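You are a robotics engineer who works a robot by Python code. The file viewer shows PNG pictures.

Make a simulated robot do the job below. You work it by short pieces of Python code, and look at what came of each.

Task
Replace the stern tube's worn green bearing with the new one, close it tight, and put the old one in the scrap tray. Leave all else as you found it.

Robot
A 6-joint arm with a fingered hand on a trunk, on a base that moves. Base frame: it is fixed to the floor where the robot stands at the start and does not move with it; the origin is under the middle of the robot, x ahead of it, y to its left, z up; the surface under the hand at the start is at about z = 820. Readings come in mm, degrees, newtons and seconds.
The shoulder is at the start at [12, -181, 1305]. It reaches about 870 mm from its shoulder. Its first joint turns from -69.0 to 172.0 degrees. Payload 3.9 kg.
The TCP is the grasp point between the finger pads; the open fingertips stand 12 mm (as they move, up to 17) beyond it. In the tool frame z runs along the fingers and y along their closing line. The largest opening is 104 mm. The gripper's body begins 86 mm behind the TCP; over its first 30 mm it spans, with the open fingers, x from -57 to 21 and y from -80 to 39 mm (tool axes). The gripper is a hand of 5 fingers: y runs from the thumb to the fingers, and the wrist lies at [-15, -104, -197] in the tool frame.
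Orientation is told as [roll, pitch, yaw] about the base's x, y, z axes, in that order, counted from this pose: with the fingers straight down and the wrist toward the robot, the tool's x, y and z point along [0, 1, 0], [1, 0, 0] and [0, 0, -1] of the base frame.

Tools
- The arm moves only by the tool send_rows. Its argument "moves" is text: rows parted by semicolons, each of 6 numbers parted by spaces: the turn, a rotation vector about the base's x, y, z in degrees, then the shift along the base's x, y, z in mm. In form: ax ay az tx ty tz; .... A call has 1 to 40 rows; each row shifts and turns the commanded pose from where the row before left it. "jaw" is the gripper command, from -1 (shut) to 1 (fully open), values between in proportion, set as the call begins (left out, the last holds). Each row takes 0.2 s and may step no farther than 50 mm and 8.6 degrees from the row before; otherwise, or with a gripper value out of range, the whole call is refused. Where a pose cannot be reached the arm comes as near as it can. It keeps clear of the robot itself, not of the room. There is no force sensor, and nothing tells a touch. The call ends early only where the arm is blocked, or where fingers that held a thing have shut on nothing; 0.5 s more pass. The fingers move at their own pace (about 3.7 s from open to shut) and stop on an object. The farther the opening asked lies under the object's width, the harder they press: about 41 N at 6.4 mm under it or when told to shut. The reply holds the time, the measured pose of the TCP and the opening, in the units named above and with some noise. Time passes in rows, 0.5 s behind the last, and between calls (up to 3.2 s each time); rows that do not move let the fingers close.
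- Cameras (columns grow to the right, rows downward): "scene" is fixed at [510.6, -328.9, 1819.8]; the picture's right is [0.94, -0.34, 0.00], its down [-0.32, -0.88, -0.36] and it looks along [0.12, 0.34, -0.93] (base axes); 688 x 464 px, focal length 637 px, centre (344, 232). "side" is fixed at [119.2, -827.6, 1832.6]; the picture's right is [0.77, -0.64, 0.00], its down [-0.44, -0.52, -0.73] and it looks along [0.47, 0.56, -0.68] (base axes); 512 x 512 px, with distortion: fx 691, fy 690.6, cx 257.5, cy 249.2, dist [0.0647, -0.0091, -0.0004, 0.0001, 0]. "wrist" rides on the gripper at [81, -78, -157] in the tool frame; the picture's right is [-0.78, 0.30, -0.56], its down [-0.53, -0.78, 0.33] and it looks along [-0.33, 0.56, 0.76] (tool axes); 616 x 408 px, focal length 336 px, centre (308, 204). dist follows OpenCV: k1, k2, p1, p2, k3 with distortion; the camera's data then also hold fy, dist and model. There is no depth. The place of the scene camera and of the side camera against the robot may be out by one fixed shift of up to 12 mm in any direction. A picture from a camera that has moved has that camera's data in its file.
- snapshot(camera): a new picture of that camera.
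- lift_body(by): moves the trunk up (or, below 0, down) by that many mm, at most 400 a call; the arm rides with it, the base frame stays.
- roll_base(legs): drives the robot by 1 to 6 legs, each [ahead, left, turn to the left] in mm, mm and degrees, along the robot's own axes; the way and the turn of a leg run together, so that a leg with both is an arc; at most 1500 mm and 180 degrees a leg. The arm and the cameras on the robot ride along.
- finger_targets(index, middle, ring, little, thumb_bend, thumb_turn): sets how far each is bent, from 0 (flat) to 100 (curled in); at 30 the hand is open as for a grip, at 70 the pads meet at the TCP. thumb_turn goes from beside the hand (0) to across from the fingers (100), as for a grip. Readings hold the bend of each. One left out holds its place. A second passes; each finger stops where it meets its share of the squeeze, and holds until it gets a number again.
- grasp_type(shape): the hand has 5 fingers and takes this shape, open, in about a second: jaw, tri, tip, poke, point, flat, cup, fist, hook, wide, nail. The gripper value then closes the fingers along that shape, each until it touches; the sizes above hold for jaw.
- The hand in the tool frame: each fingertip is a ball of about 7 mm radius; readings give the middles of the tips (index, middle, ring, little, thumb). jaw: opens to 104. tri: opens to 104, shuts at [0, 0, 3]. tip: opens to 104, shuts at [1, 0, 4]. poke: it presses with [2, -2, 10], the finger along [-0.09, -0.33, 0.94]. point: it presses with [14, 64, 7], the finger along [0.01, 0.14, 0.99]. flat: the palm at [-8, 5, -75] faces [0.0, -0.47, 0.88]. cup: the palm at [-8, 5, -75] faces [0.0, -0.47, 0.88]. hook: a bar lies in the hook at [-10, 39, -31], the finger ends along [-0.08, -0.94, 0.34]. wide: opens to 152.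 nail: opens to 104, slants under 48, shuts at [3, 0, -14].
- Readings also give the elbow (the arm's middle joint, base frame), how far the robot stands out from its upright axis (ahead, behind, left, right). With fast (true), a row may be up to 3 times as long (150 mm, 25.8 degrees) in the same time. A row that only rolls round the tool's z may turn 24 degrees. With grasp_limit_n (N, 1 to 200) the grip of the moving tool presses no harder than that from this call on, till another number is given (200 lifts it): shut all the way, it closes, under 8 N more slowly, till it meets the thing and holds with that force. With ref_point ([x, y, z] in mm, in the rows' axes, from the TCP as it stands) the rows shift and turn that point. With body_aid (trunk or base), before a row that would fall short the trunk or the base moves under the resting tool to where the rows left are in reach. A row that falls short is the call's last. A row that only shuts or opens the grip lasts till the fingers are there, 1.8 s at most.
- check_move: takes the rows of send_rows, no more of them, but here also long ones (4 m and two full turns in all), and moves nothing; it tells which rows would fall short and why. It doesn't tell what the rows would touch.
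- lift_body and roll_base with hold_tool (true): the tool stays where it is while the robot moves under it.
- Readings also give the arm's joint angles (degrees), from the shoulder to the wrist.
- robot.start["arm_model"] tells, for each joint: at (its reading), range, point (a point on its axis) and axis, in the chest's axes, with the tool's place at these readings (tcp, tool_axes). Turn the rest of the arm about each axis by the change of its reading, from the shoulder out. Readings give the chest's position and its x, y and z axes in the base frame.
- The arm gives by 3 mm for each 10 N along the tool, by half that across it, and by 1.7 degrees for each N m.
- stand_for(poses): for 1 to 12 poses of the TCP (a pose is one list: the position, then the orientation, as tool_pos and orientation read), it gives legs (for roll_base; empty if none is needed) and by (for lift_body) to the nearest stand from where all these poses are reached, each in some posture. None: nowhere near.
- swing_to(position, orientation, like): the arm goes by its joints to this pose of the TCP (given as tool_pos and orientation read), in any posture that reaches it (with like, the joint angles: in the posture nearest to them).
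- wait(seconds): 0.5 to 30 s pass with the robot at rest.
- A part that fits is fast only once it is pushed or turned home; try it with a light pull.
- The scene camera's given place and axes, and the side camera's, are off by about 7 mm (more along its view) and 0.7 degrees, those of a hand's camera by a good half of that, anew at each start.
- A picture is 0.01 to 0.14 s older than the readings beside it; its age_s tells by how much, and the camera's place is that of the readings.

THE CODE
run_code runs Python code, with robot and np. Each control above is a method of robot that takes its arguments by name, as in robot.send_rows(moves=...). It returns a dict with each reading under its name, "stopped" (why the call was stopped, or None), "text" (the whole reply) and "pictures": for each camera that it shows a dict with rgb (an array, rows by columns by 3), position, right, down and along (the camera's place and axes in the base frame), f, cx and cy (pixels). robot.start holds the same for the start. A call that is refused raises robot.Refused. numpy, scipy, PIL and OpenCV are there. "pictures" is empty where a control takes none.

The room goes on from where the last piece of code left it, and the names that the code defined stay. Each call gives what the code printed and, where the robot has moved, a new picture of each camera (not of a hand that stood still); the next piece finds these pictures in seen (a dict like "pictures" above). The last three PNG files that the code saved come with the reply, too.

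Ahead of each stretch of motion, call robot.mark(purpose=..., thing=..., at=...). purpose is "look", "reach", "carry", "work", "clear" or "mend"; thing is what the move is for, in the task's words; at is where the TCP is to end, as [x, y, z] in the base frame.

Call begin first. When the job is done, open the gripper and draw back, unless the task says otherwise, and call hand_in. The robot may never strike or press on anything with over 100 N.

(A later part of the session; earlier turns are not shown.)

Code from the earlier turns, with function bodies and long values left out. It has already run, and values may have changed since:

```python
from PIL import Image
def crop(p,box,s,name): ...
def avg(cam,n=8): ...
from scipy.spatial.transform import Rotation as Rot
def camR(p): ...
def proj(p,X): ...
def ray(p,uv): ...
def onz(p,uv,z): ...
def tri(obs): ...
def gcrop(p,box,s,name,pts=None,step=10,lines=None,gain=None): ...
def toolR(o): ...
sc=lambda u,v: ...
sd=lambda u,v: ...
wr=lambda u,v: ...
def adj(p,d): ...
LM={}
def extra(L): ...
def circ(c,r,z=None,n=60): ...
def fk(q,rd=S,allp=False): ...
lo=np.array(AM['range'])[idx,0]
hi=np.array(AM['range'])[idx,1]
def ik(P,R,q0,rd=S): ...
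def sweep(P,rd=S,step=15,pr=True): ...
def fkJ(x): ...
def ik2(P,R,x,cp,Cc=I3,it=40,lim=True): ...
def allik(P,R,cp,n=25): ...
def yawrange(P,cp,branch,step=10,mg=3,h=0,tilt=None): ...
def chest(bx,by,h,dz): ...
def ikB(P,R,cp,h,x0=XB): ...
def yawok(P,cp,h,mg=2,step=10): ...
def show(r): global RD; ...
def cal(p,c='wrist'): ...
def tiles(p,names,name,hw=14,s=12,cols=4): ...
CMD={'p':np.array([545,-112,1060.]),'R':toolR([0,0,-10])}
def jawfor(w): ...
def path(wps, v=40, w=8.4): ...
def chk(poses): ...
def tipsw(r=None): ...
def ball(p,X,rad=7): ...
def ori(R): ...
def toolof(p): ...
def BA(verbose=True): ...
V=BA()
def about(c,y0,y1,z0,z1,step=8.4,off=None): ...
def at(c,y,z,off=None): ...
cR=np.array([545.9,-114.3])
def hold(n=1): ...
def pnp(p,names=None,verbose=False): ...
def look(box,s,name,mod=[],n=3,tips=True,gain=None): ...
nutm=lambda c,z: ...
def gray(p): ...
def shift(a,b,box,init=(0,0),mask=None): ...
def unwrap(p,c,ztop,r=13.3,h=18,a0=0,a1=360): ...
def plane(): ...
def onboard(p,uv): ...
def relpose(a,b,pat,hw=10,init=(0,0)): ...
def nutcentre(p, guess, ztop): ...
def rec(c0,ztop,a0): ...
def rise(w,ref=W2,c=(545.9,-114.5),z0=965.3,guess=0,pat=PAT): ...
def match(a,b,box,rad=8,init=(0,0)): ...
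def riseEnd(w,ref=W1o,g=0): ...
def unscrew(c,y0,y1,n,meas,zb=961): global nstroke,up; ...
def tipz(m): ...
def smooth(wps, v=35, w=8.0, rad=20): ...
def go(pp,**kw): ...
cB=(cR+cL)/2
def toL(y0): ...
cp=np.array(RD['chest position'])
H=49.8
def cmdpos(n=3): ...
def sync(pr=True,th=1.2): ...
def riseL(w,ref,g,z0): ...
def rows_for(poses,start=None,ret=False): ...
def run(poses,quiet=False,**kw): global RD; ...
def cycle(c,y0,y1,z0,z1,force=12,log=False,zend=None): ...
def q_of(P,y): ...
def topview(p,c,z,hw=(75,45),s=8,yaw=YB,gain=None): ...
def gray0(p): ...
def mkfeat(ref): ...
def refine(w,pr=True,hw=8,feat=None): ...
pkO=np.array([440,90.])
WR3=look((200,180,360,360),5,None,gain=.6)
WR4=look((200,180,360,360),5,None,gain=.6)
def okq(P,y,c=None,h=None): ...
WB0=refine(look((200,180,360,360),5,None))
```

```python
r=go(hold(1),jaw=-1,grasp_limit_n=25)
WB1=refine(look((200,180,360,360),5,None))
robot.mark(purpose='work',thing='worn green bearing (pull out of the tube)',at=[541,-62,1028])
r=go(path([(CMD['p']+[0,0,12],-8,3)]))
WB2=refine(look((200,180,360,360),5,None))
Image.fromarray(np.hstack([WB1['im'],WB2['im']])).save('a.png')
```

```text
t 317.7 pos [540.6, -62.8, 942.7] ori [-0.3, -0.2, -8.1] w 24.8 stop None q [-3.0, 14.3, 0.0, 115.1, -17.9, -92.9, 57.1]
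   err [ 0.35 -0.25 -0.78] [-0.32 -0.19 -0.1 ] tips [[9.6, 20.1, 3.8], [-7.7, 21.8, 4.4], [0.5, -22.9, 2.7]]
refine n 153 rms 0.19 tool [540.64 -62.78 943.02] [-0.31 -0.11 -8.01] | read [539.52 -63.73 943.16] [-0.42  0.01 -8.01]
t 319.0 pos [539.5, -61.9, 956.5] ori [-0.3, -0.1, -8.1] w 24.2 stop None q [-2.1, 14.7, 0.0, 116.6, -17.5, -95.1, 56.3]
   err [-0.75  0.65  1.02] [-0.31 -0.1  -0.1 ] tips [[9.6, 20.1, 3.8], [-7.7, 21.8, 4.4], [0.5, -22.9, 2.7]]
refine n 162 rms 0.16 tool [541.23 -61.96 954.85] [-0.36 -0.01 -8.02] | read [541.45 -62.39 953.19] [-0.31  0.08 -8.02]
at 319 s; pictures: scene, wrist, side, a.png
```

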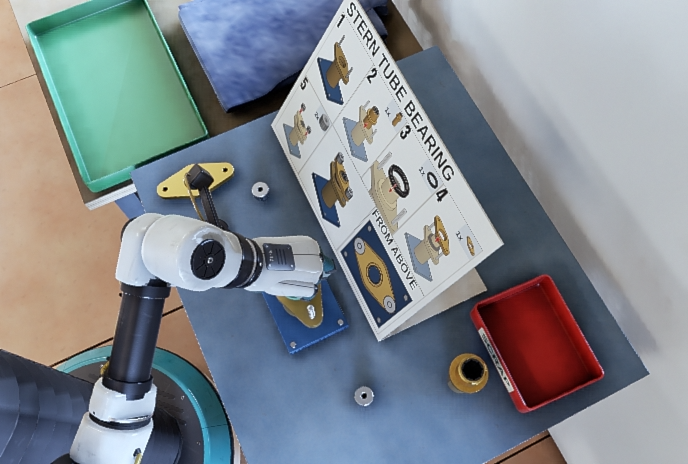

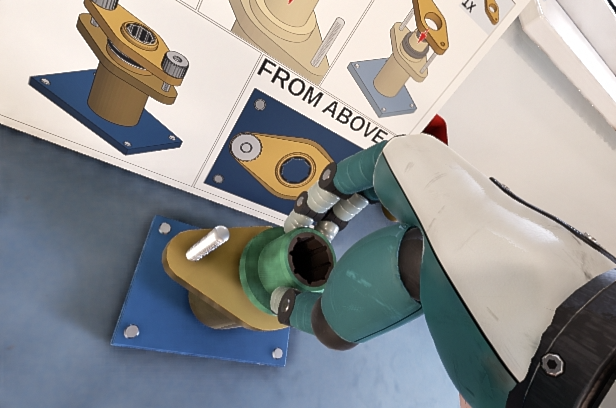

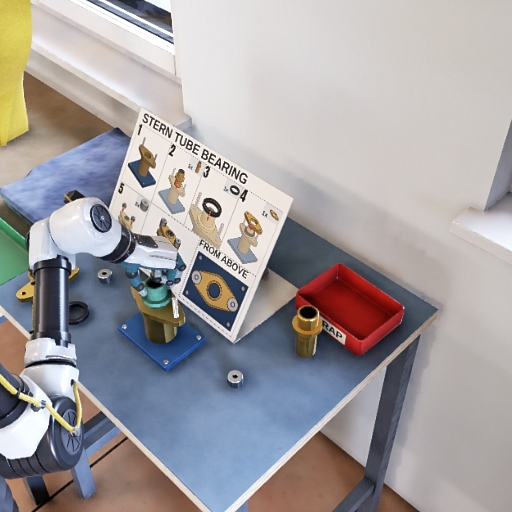

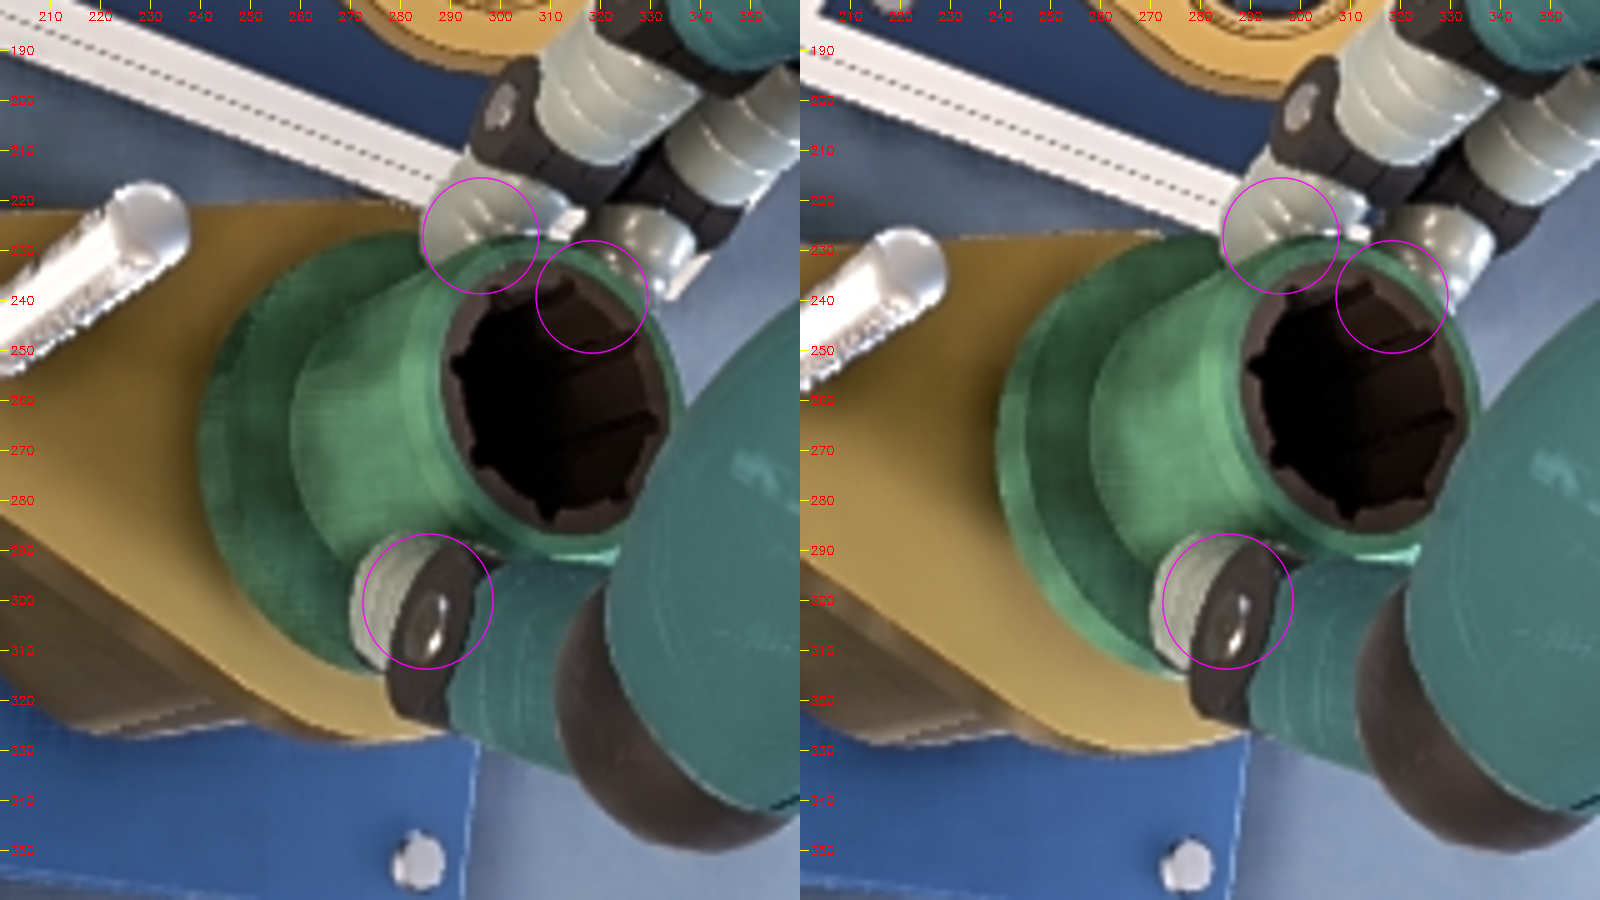

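```python
r=go(path([(np.r_[CMD['p'][:2],1028],-8,8)]))
WB3=refine(look((150,180,360,380),5,'a.png'))
s=cal(avg('side',3),'side'); P=WB3['P']; gcrop(s,(110,220,220,350),8,'b.png',lines=[proj(s,m) for m in [circ(P,18,P[2]-94),circ(cB,18.5,918.5),circ(P,27,P[2]-24.5)]])
bo=LM['bdBR']; bex=(LM['bdBL']-bo); bW=np.linalg.norm(bex); bex/=bW; bey=LM['bdTR']-bo; bH=np.linalg.norm(bey); bey/=bH
def dboard(X):
    d=X-bo; return np.linalg.norm(d-np.clip(d@bex,0,bW)*bex-np.clip(d@bey,0,bH)*bey)
BODY={'cam':([81,-78,-157],28),'brk':([45,-85,-175],15),'wrist':([-15,-104,-197],58),'wrist2':([-15,-140,-245],55),'neck':([-15,-70,-150],42),'palm':([-17,-10,-100],48),'fing':([0,35,-40],25),'thumb':([0,-45,-50],22)}
def clear(pp,brg=False):
    B=dict(BODY)
    if brg: B.update(collar=([0,0,22],28),foot=([0,0,85],20))
    out={k:round(min(dboard(P+R@np.array(c,float))-rad for P,R in pp)) for k,(c,rad) in B.items()}
    e=[];qs=[]
    for P,R in pp:
        x,ok,ps=ikB(P,R,cp,H); qs.append(x[1] if ok else 999)
        e.append(min(dboard(ps[2]+(ps[4]-ps[2])*s)-60 for s in(0,.3,.6,1)))
    out['forearm']=round(min(e)); out['J2max']=round(max(qs)); return out
pkT=np.array([832,-262.])
ppT=smooth([([604,-66,1030],-22),([628,-140,1022],-38),([690,-220,1040],-42),([790,-250,1040],-15),(np.r_[pkT,1010],8),(np.r_[pkT,935],10,20)],rad=30,v=28,w=7)
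print(clear(ppT,True),len(ppT)); print(robot.check_move(moves=rows_for(ppT+[(np.r_[pkT,915],toolR([0,0,10]))]))['text'])
print([round(float(np.linalg.norm(P[:2]-cR))) for P,R in ppT[:8]])
```

```text
t 321.6 pos [540.7, -61.9, 1027.1] ori [-0.3, -0.1, -8.1] w 24.4 stop None q [4.4, 17.7, 0.0, 124.4, -14.8, -108.6, 52.3]
   err [ 0.45  0.65 -0.88] [-0.31 -0.1  -0.1 ] tips [[8.9, 19.8, 3.9], [-8.5, 20.8, 3.9], [0.9, -22.8, 3.5]]
refine n 215 rms 0.13 tool [ 541.17  -62.37 1027.12] [-0.45  0.01 -8.06] | read [ 542.15  -62.32 1027.03] [-0.41  0.01 -8.05]
{'cam': 31, 'brk': 80, 'wrist': 102, 'wrist2': 142, 'neck': 96, 'palm': 74, 'fing': 67, 'thumb': 70, 'collar': 44, 'foot': 24, 'forearm': 100, 'J2max': 68} 19
every row is in reach
fingertips at the last pose, as now bent (base frame): [[851.0, -250.0, 911.0], [855.0, -267.0, 911.0], [832.0, -288.0, 980.0], [833.0, -300.0, 986.0], [810.0, -265.0, 912.0]]
[55, 67, 70, 74, 90, 113, 138, 164]
at 322 s; pictures: scene, wrist, side, a.png, b.png
```

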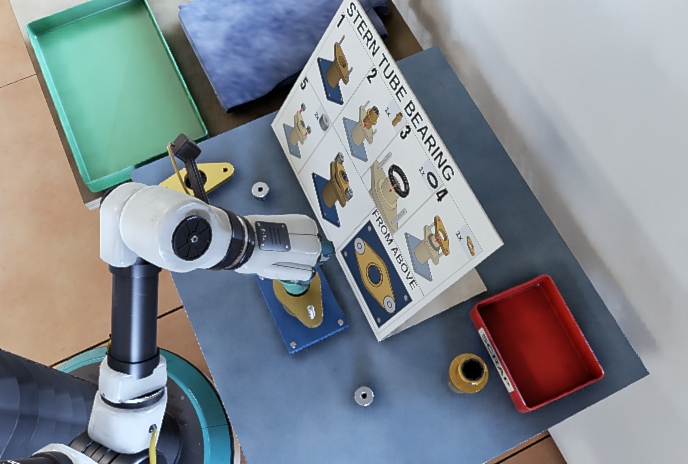

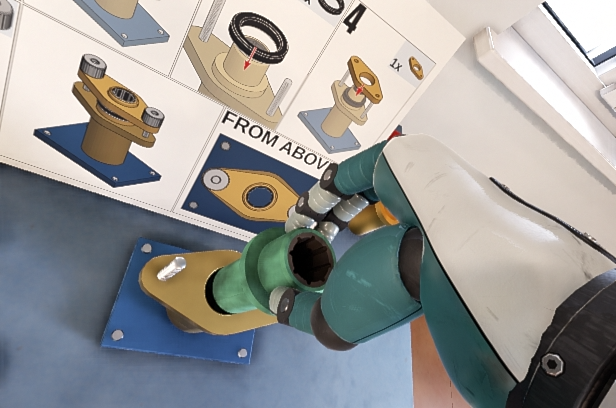

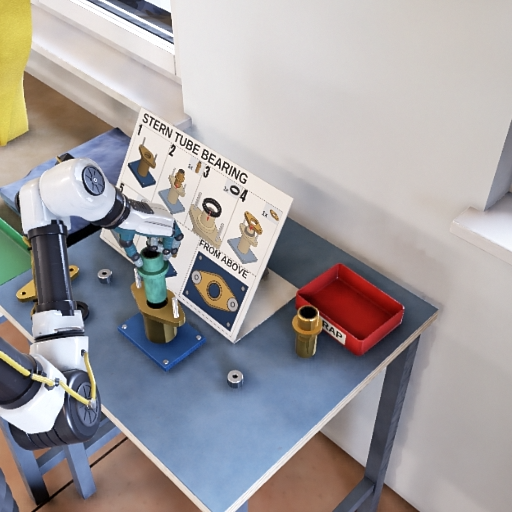

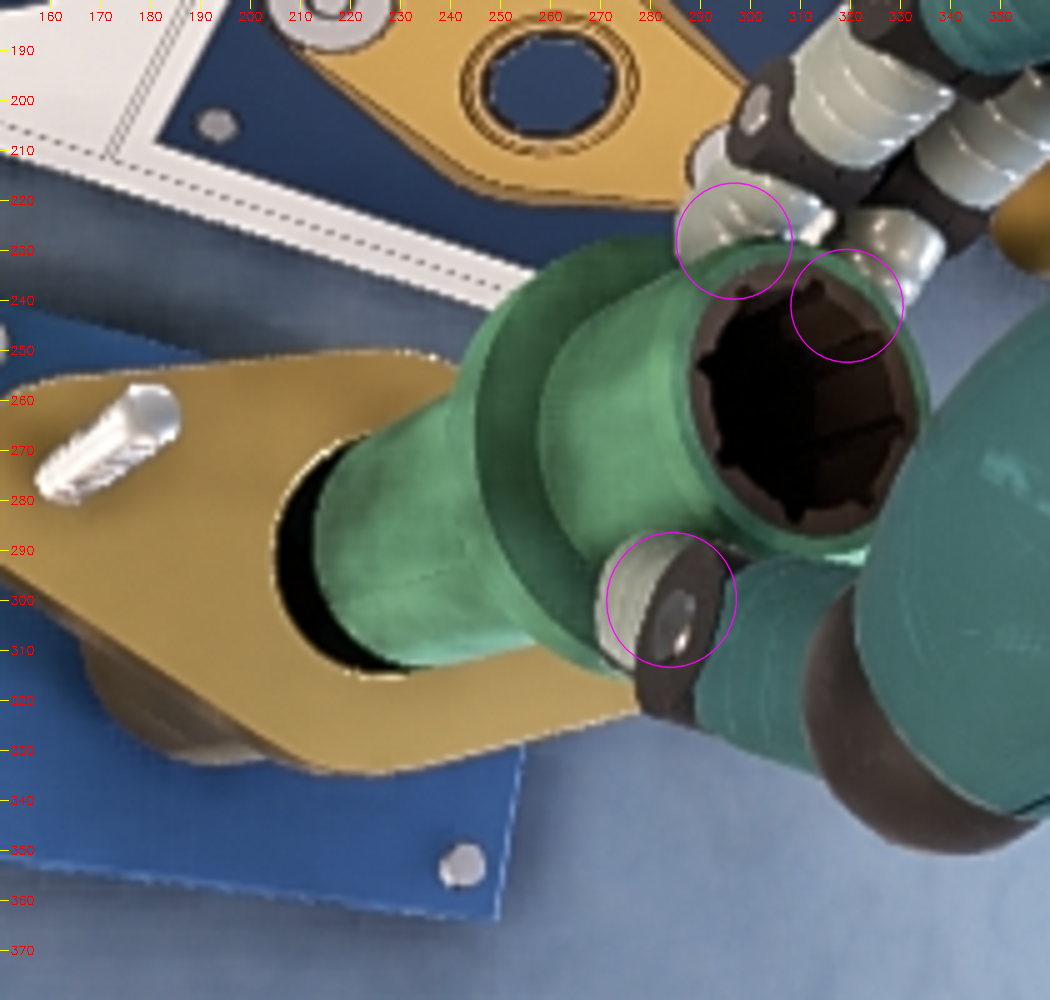

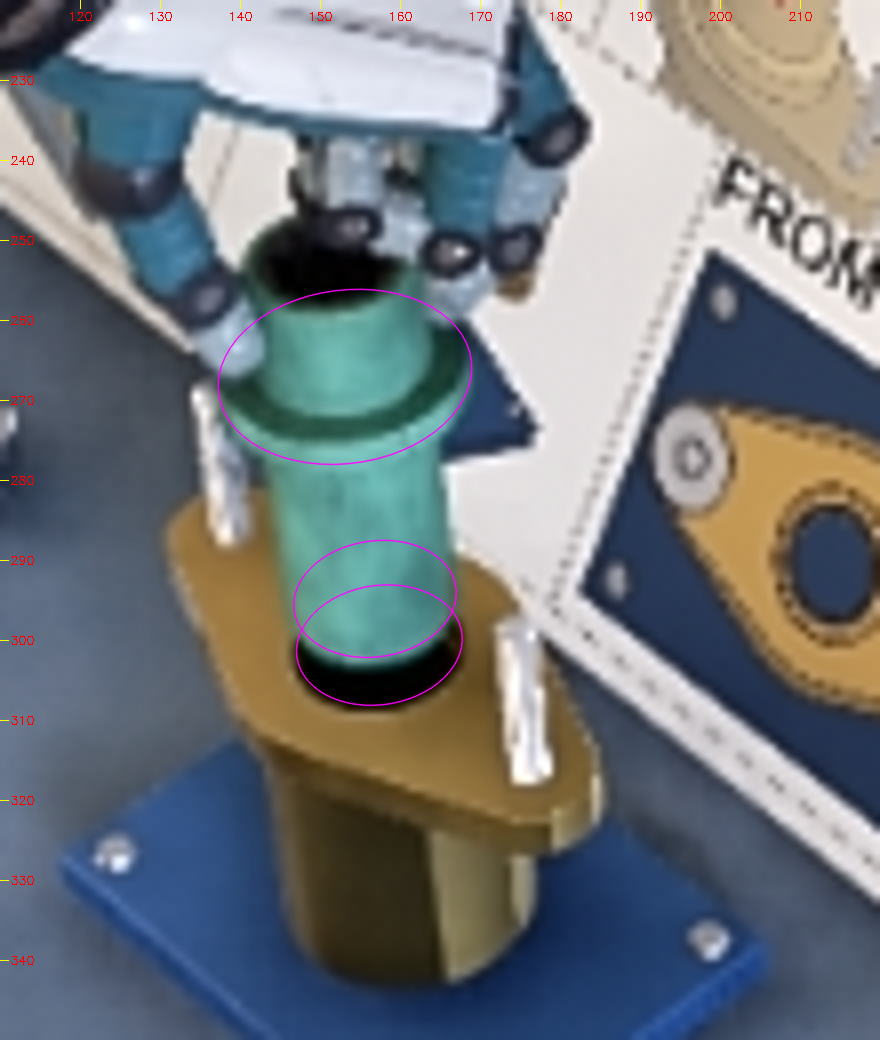

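```python
robot.mark(purpose='carry',thing='worn green bearing to the scrap tray',at=[832,-262,919])
r=go(ppT)
WT0=look((150,150,400,380),5,'a.png')
s=cal(avg('side',3),'side'); P=WT0['P']; gcrop(s,(280,230,420,370),7,'b.png',lines=[proj(s,m) for m in [circ(P,18,P[2]-94),circ(P,18,824)]])
print(tri([(V['scene'],(430+652/6,260+150/6)),(V['side'],(280+458/8,250+222/8))]),tri([(V['scene'],(430+962/6,260+700/6)),(V['w0'],(260+745/8,10+655/8))]))
```

```text
t 326.5 pos [833.0, -262.8, 936.2] ori [-0.4, 0.2, 9.5] w 24.2 stop None q [16.9, 54.0, 0.0, 54.7, 40.6, -49.0, 16.4]
   err [ 0.95 -0.75  1.22] [-0.41  0.09 -0.5 ] tips [[8.9, 19.8, 3.9], [-8.5, 20.8, 3.9], [0.9, -22.8, 3.5]]
(array([ 901.15, -169.57,  828.31]), [array([-0.3, -0.1]), array([ 0.2, -0. ])]) (array([ 914.4 , -326.21,  817.8 ]), [array([0. , 0.6]), array([-0.2, -0.4])])
at 326 s; pictures: scene, wrist, side, a.png, b.png
```

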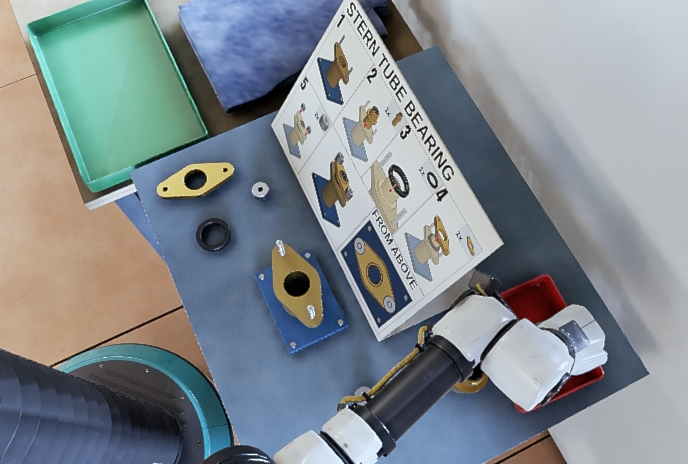

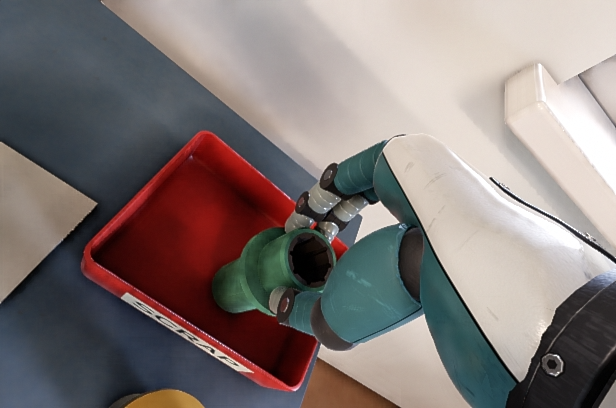

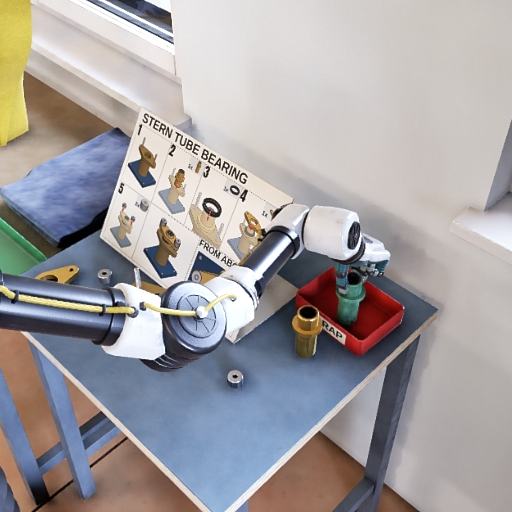

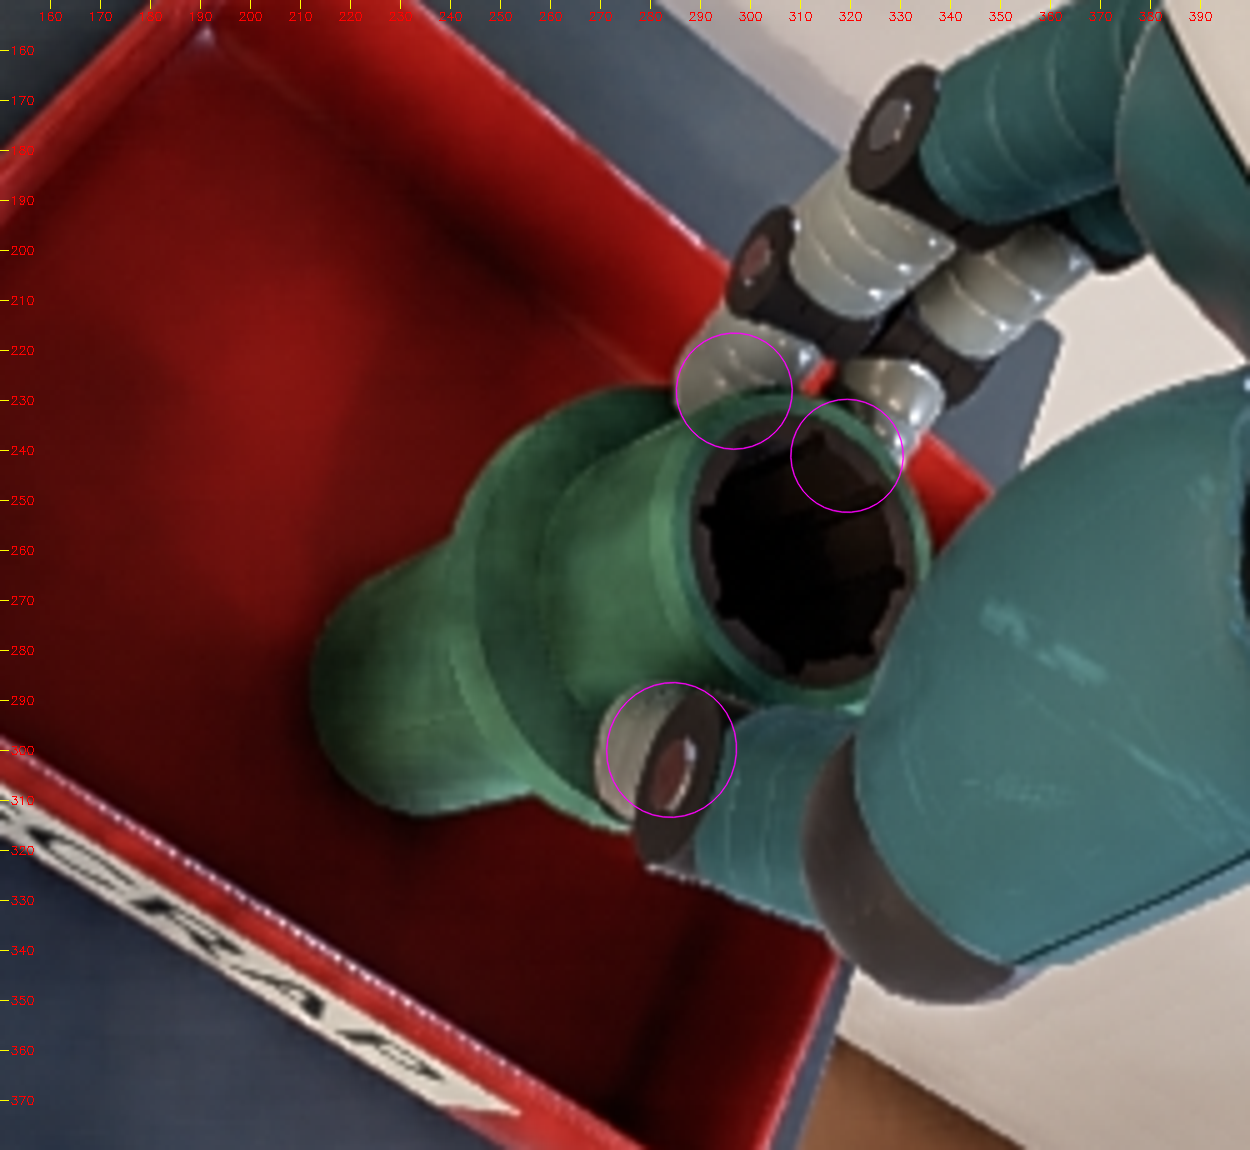

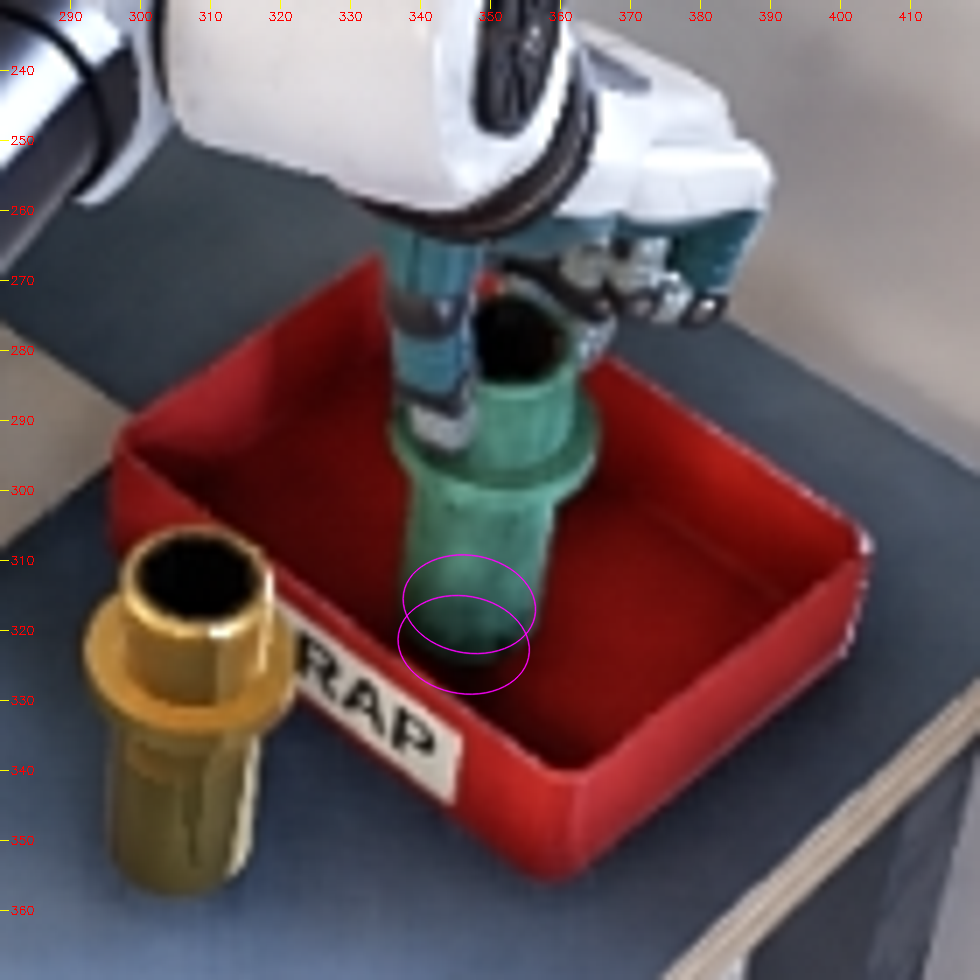

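```python
r=go(path([(np.r_[pkT+[2,0],921],10,7),(np.r_[pkT+[2,0],916.5],10,2.5)]))
WT1=look((200,200,360,340),5,None); print(match(WT0,WT1,(283,230,325,285)),match(WT0,WT1,(208,262,245,315)))
print(WT1['P']-WT0['P'])
```

```text
t 327.7 pos [834.9, -262.0, 920.3] ori [-0.4, 0.1, 9.6] w 24.2 stop None q [20.6, 51.7, 0.0, 49.1, 39.6, -47.0, 12.4]
   err [0.85 0.05 3.82] [-0.4  -0.01 -0.4 ] tips [[8.9, 19.8, 3.9], [-8.5, 20.8, 3.9], [2.1, -24.4, 2.5]]
(array([0.13, 0.02], dtype=float32), 0.997) (array([ 2.9 , -2.06], dtype=float32), 0.952)
[  2.88   0.54 -14.24]
at 328 s; pictures: scene, wrist, side
```

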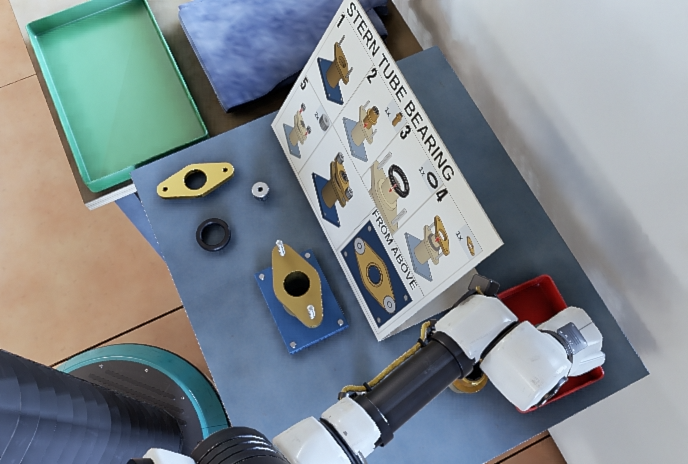

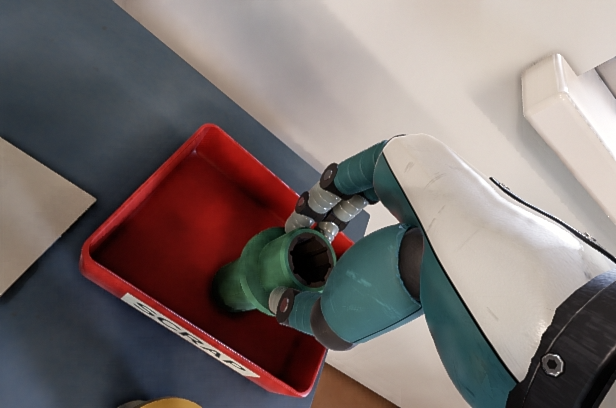

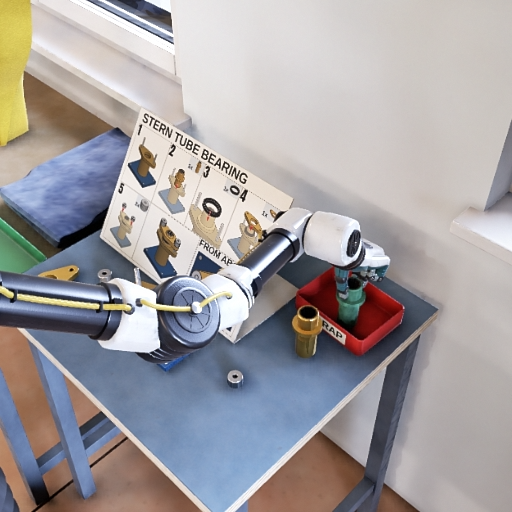

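```python
robot.mark(purpose='clear',thing='worn green bearing',at=[834,-262,962])
r=go(path([(CMD['p']+[0,0,2.5],10)])+hold(3),jaw=jawfor(58))
WT2=look((200,180,360,350),5,'b.png')
cN=LM['newtop'][:2].copy()
pp=smooth([(np.r_[pkT+[2,0],968],10,14),([770,-262,972],-18),(np.r_[cN,962],-32),(np.r_[cN,946],-32,8)],rad=15,v=28,w=7); print(clear(pp+[(np.r_[cN,915],toolR([0,0,-32]))]))
if r['grip_width']>52:
    robot.mark(purpose='reach',thing='new bearing',at=[726,-261,916])
    r=go(pp)
    WN0=refine(look((200,180,360,350),5,None))
    gcrop(WN0,(180,190,350,340),7,'a.png',lines=[proj(WN0,m) for m in [circ(cN,15,925.3),circ(cN,27,897),circ(cN,18,823)]])
```

```text
t 329.6 pos [835.5, -262.2, 917.1] ori [-0.4, 0.1, 9.6] w 59.1 stop None q [21.0, 51.3, 0.0, 48.4, 39.4, -46.7, 12.1]
   err [ 1.45 -0.15  0.62] [-0.4  -0.01 -0.4 ] tips [[9.1, 36.1, 4.9], [-7.7, 36.4, 3.9], [-0.3, -38.0, 2.7]]
{'cam': 28, 'brk': 78, 'wrist': 100, 'wrist2': 139, 'neck': 86, 'palm': 71, 'fing': 101, 'thumb': 61, 'forearm': 98, 'J2max': 61}
t 332.9 pos [725.3, -262.7, 946.3] ori [-0.1, 0.0, -32.1] w 59.1 stop None q [-9.9, 58.9, 0.0, 90.1, 21.0, -77.5, 89.7]
   err [-0.25 -1.25  0.32] [-0.1   0.02 -0.1 ] tips [[9.1, 36.1, 4.9], [-7.7, 36.4, 3.9], [-0.3, -38.0, 2.7]]
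refine: too few 0
at 333 s; pictures: scene, wrist, side, b.png, a.png
```

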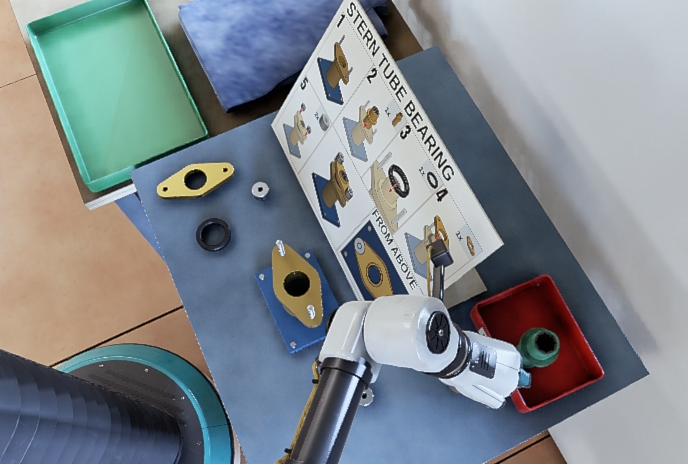

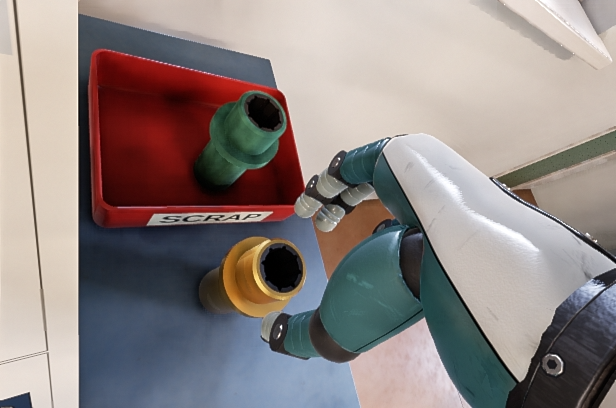

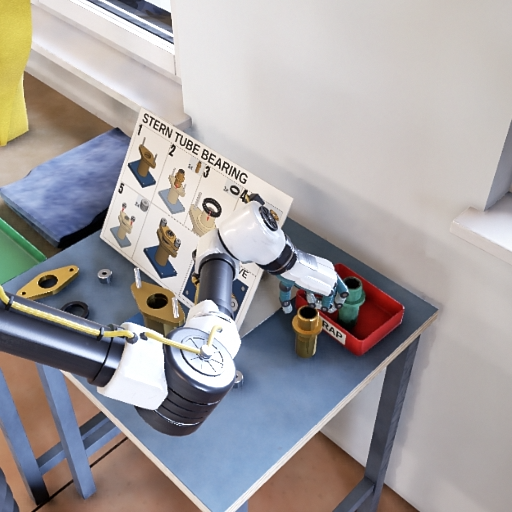

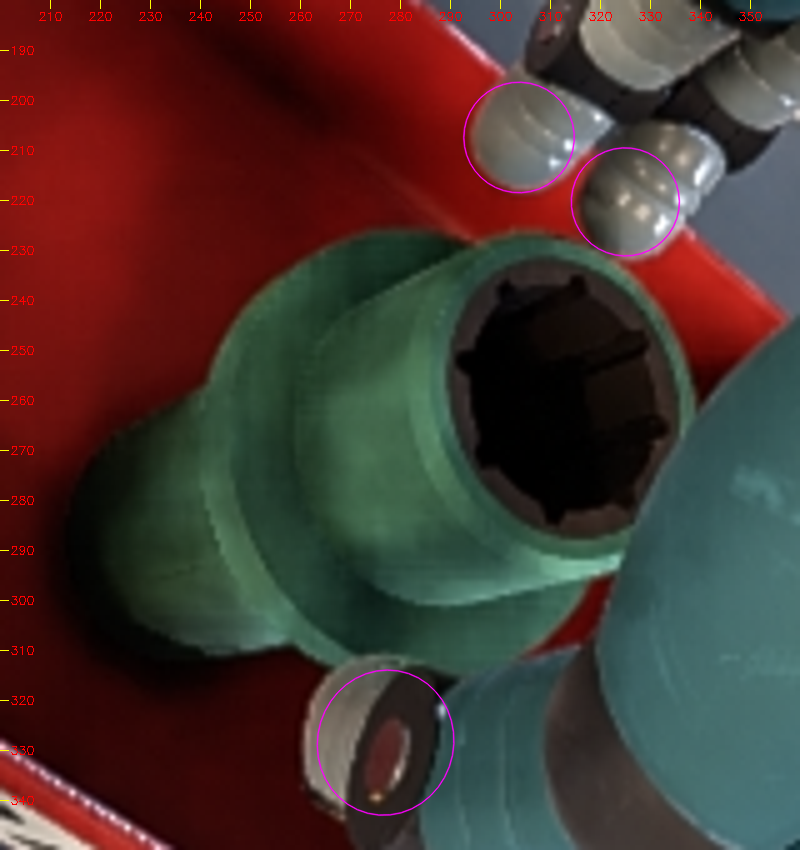

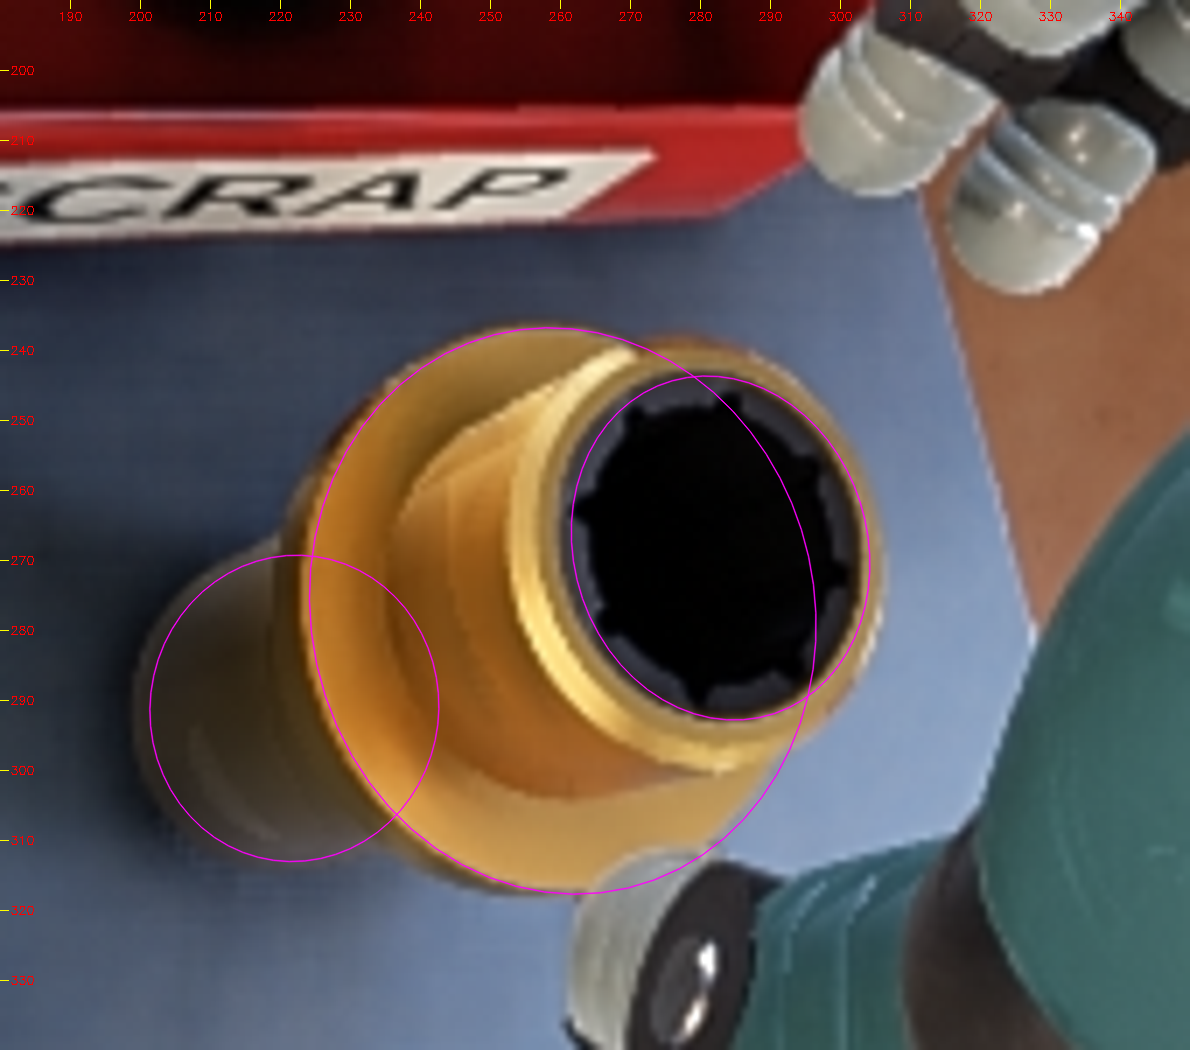

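```python
r=go(path([(np.r_[cN+[0.3,1],915.5],-32,7)]))
WN1=look((190,200,350,340),5,None)
def toolmodel(w,items,d=np.zeros(5)):
    # circles (radius, tool z) of a body near the tool axis; d = x,y,z shift and two tilts
    Rr=Rot.from_rotvec(np.radians([d[3],d[4],0])).as_matrix()
    return [proj(w,(circ([0,0],r_,z_)@Rr.T+d[:3])@w['R'].T+w['P']) for r_,z_ in items]
BM=[(15.3,-10),(27,18.5),(27,24.5),(18,94)]
Image.fromarray(np.hstack([gcrop(w_,(195,205,345,335),6,None,lines=toolmodel(w_,BM)) for w_ in (WB3,WN1)])).save('a.png')
```

```text
t 334.2 pos [726.5, -261.4, 914.0] ori [-0.1, 0.0, -32.1] w 59.1 stop None q [-5.8, 52.1, 0.0, 84.3, 15.0, -75.2, 85.6]
   err [ 0.65 -0.95 -1.48] [-0.1   0.02 -0.1 ] tips [[9.1, 36.1, 4.9], [-7.7, 36.4, 3.9], [-0.3, -38.0, 2.7]]
at 334 s; pictures: scene, wrist, side, a.png
```

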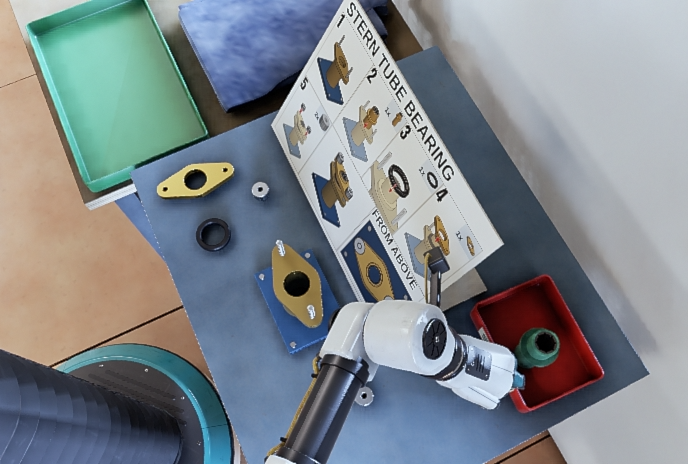

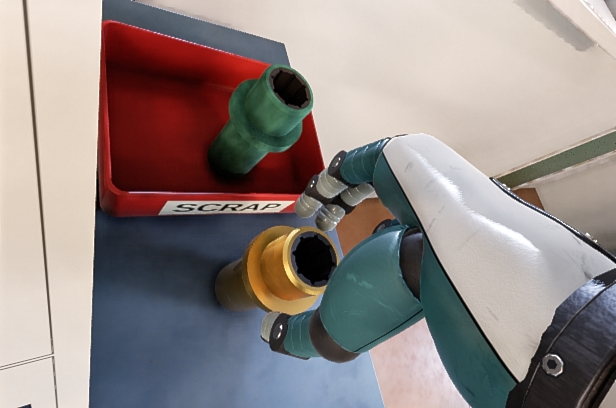

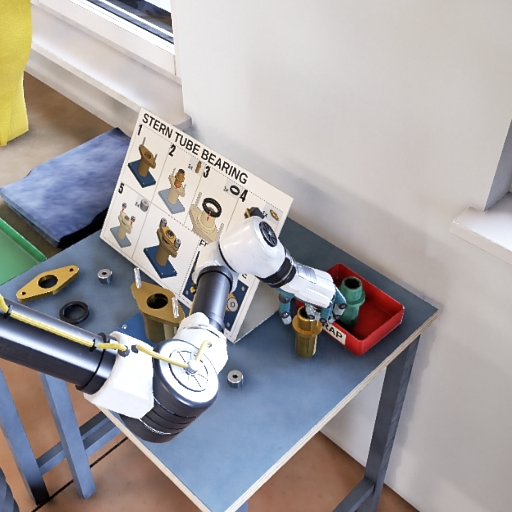

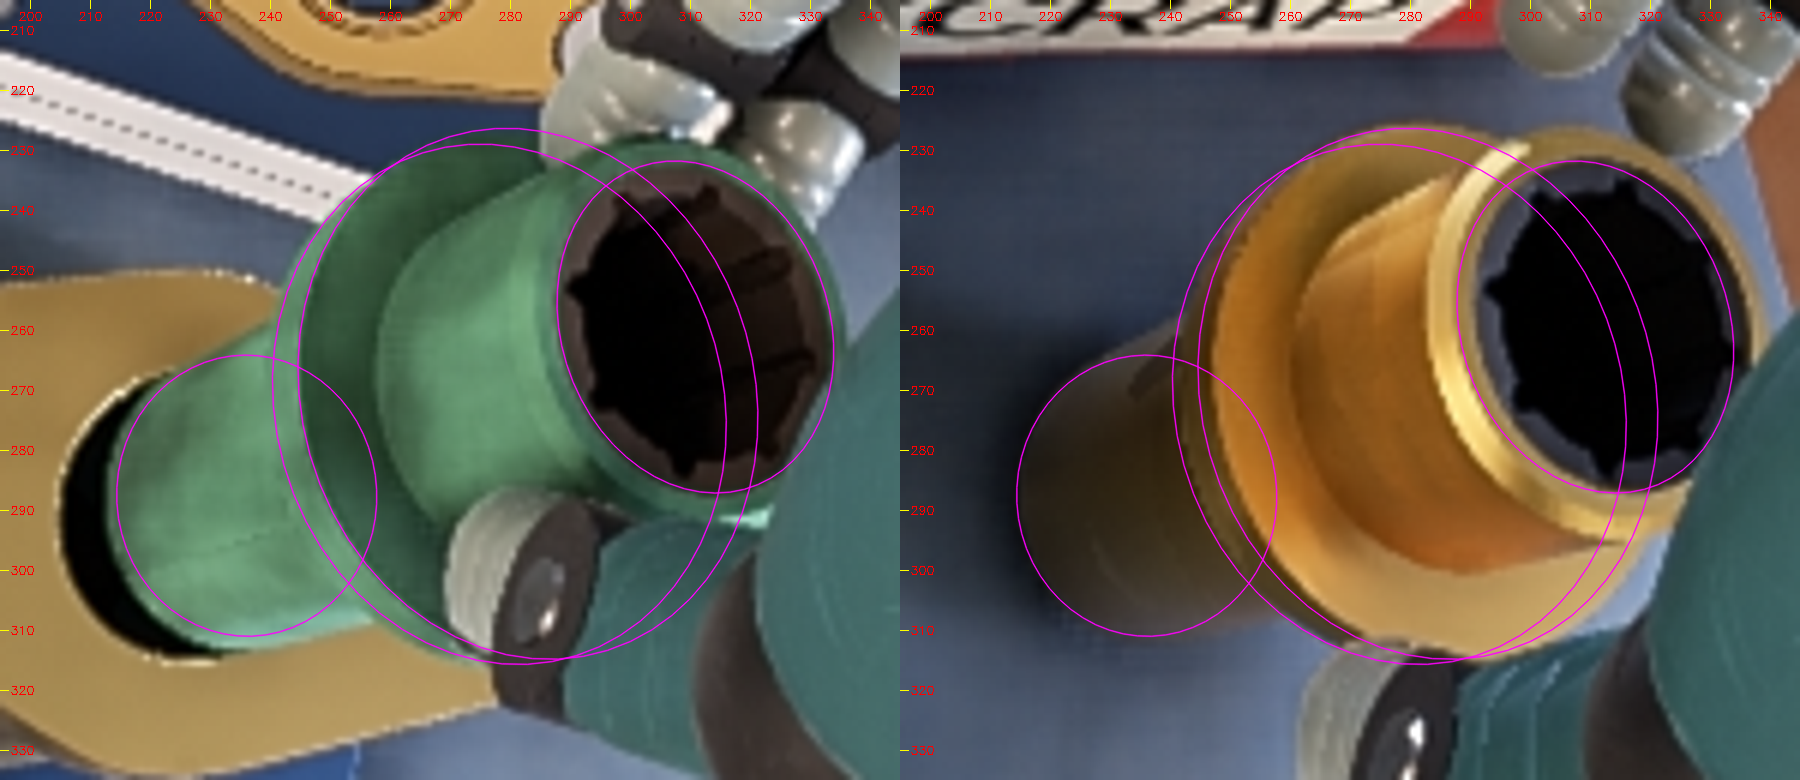

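```python
r=go(hold(1),jaw=-1,grasp_limit_n=25)
WN2=look((190,200,350,340),5,None)
pp=smooth([(np.r_[cN+[0.3,1],945],-34,10),([665,-215,1000],-42),([626,-138,1022],-38),([604,-66,1030],-22),(np.r_[cB+[-0.4,0],1030],-8,18)],rad=25,v=26,w=7); print(clear(pp,True))
if 22<r['grip_width']<32:
    robot.mark(purpose='carry',thing='new bearing into the stern tube',at=[541,-62,942])
    r=go(pp)
    WN3=refine(look((190,200,350,340),5,None))
    Image.fromarray(np.hstack([gcrop(w_,(195,205,345,335),6,None,lines=toolmodel(w_,BM)+[proj(w_,circ(cB,19,918.5))],gain=.7) for w_ in (WN2,WN3)])).save('a.png')
    s=cal(avg('side',3),'side'); P=WN3['P']; gcrop(s,(110,220,220,350),8,'b.png',lines=[proj(s,m) for m in [circ(P,18,P[2]-93),circ(cB,18.5,918.5),circ(P,27,P[2]-23.5)]])
```

```text
t 336.1 pos [726.5, -261.7, 914.2] ori [-0.1, -0.1, -32.1] w 27.0 stop None q [-5.9, 52.2, 0.0, 84.4, 15.0, -75.2, 85.7]
   err [ 0.65 -1.25 -1.28] [-0.15 -0.07 -0.1 ] tips [[8.8, 19.8, 4.2], [-8.3, 21.2, 4.5], [-0.1, -23.5, 2.6]]
{'cam': 39, 'brk': 86, 'wrist': 106, 'wrist2': 151, 'neck': 89, 'palm': 71, 'fing': 65, 'thumb': 61, 'collar': 43, 'foot': 23, 'forearm': 104, 'J2max': 58}
t 339.8 pos [541.3, -62.7, 1028.8] ori [-0.2, -0.2, -8.3] w 23.3 stop None q [4.5, 18.0, 0.0, 124.7, -14.6, -109.0, 52.5]
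   err [ 1.05 -0.15 -1.18] [-0.22 -0.21 -0.3 ] tips [[8.5, 19.2, 3.7], [-8.3, 20.1, 3.4], [-0.1, -23.5, 2.6]]
refine n 218 rms 0.11 tool [ 540.8   -63.54 1029.8 ] [-0.32 -0.07 -8.21] | read [ 541.35  -64.14 1030.28] [-0.38 -0.04 -8.28]
at 340 s; pictures: scene, wrist, side, a.png, b.png
```

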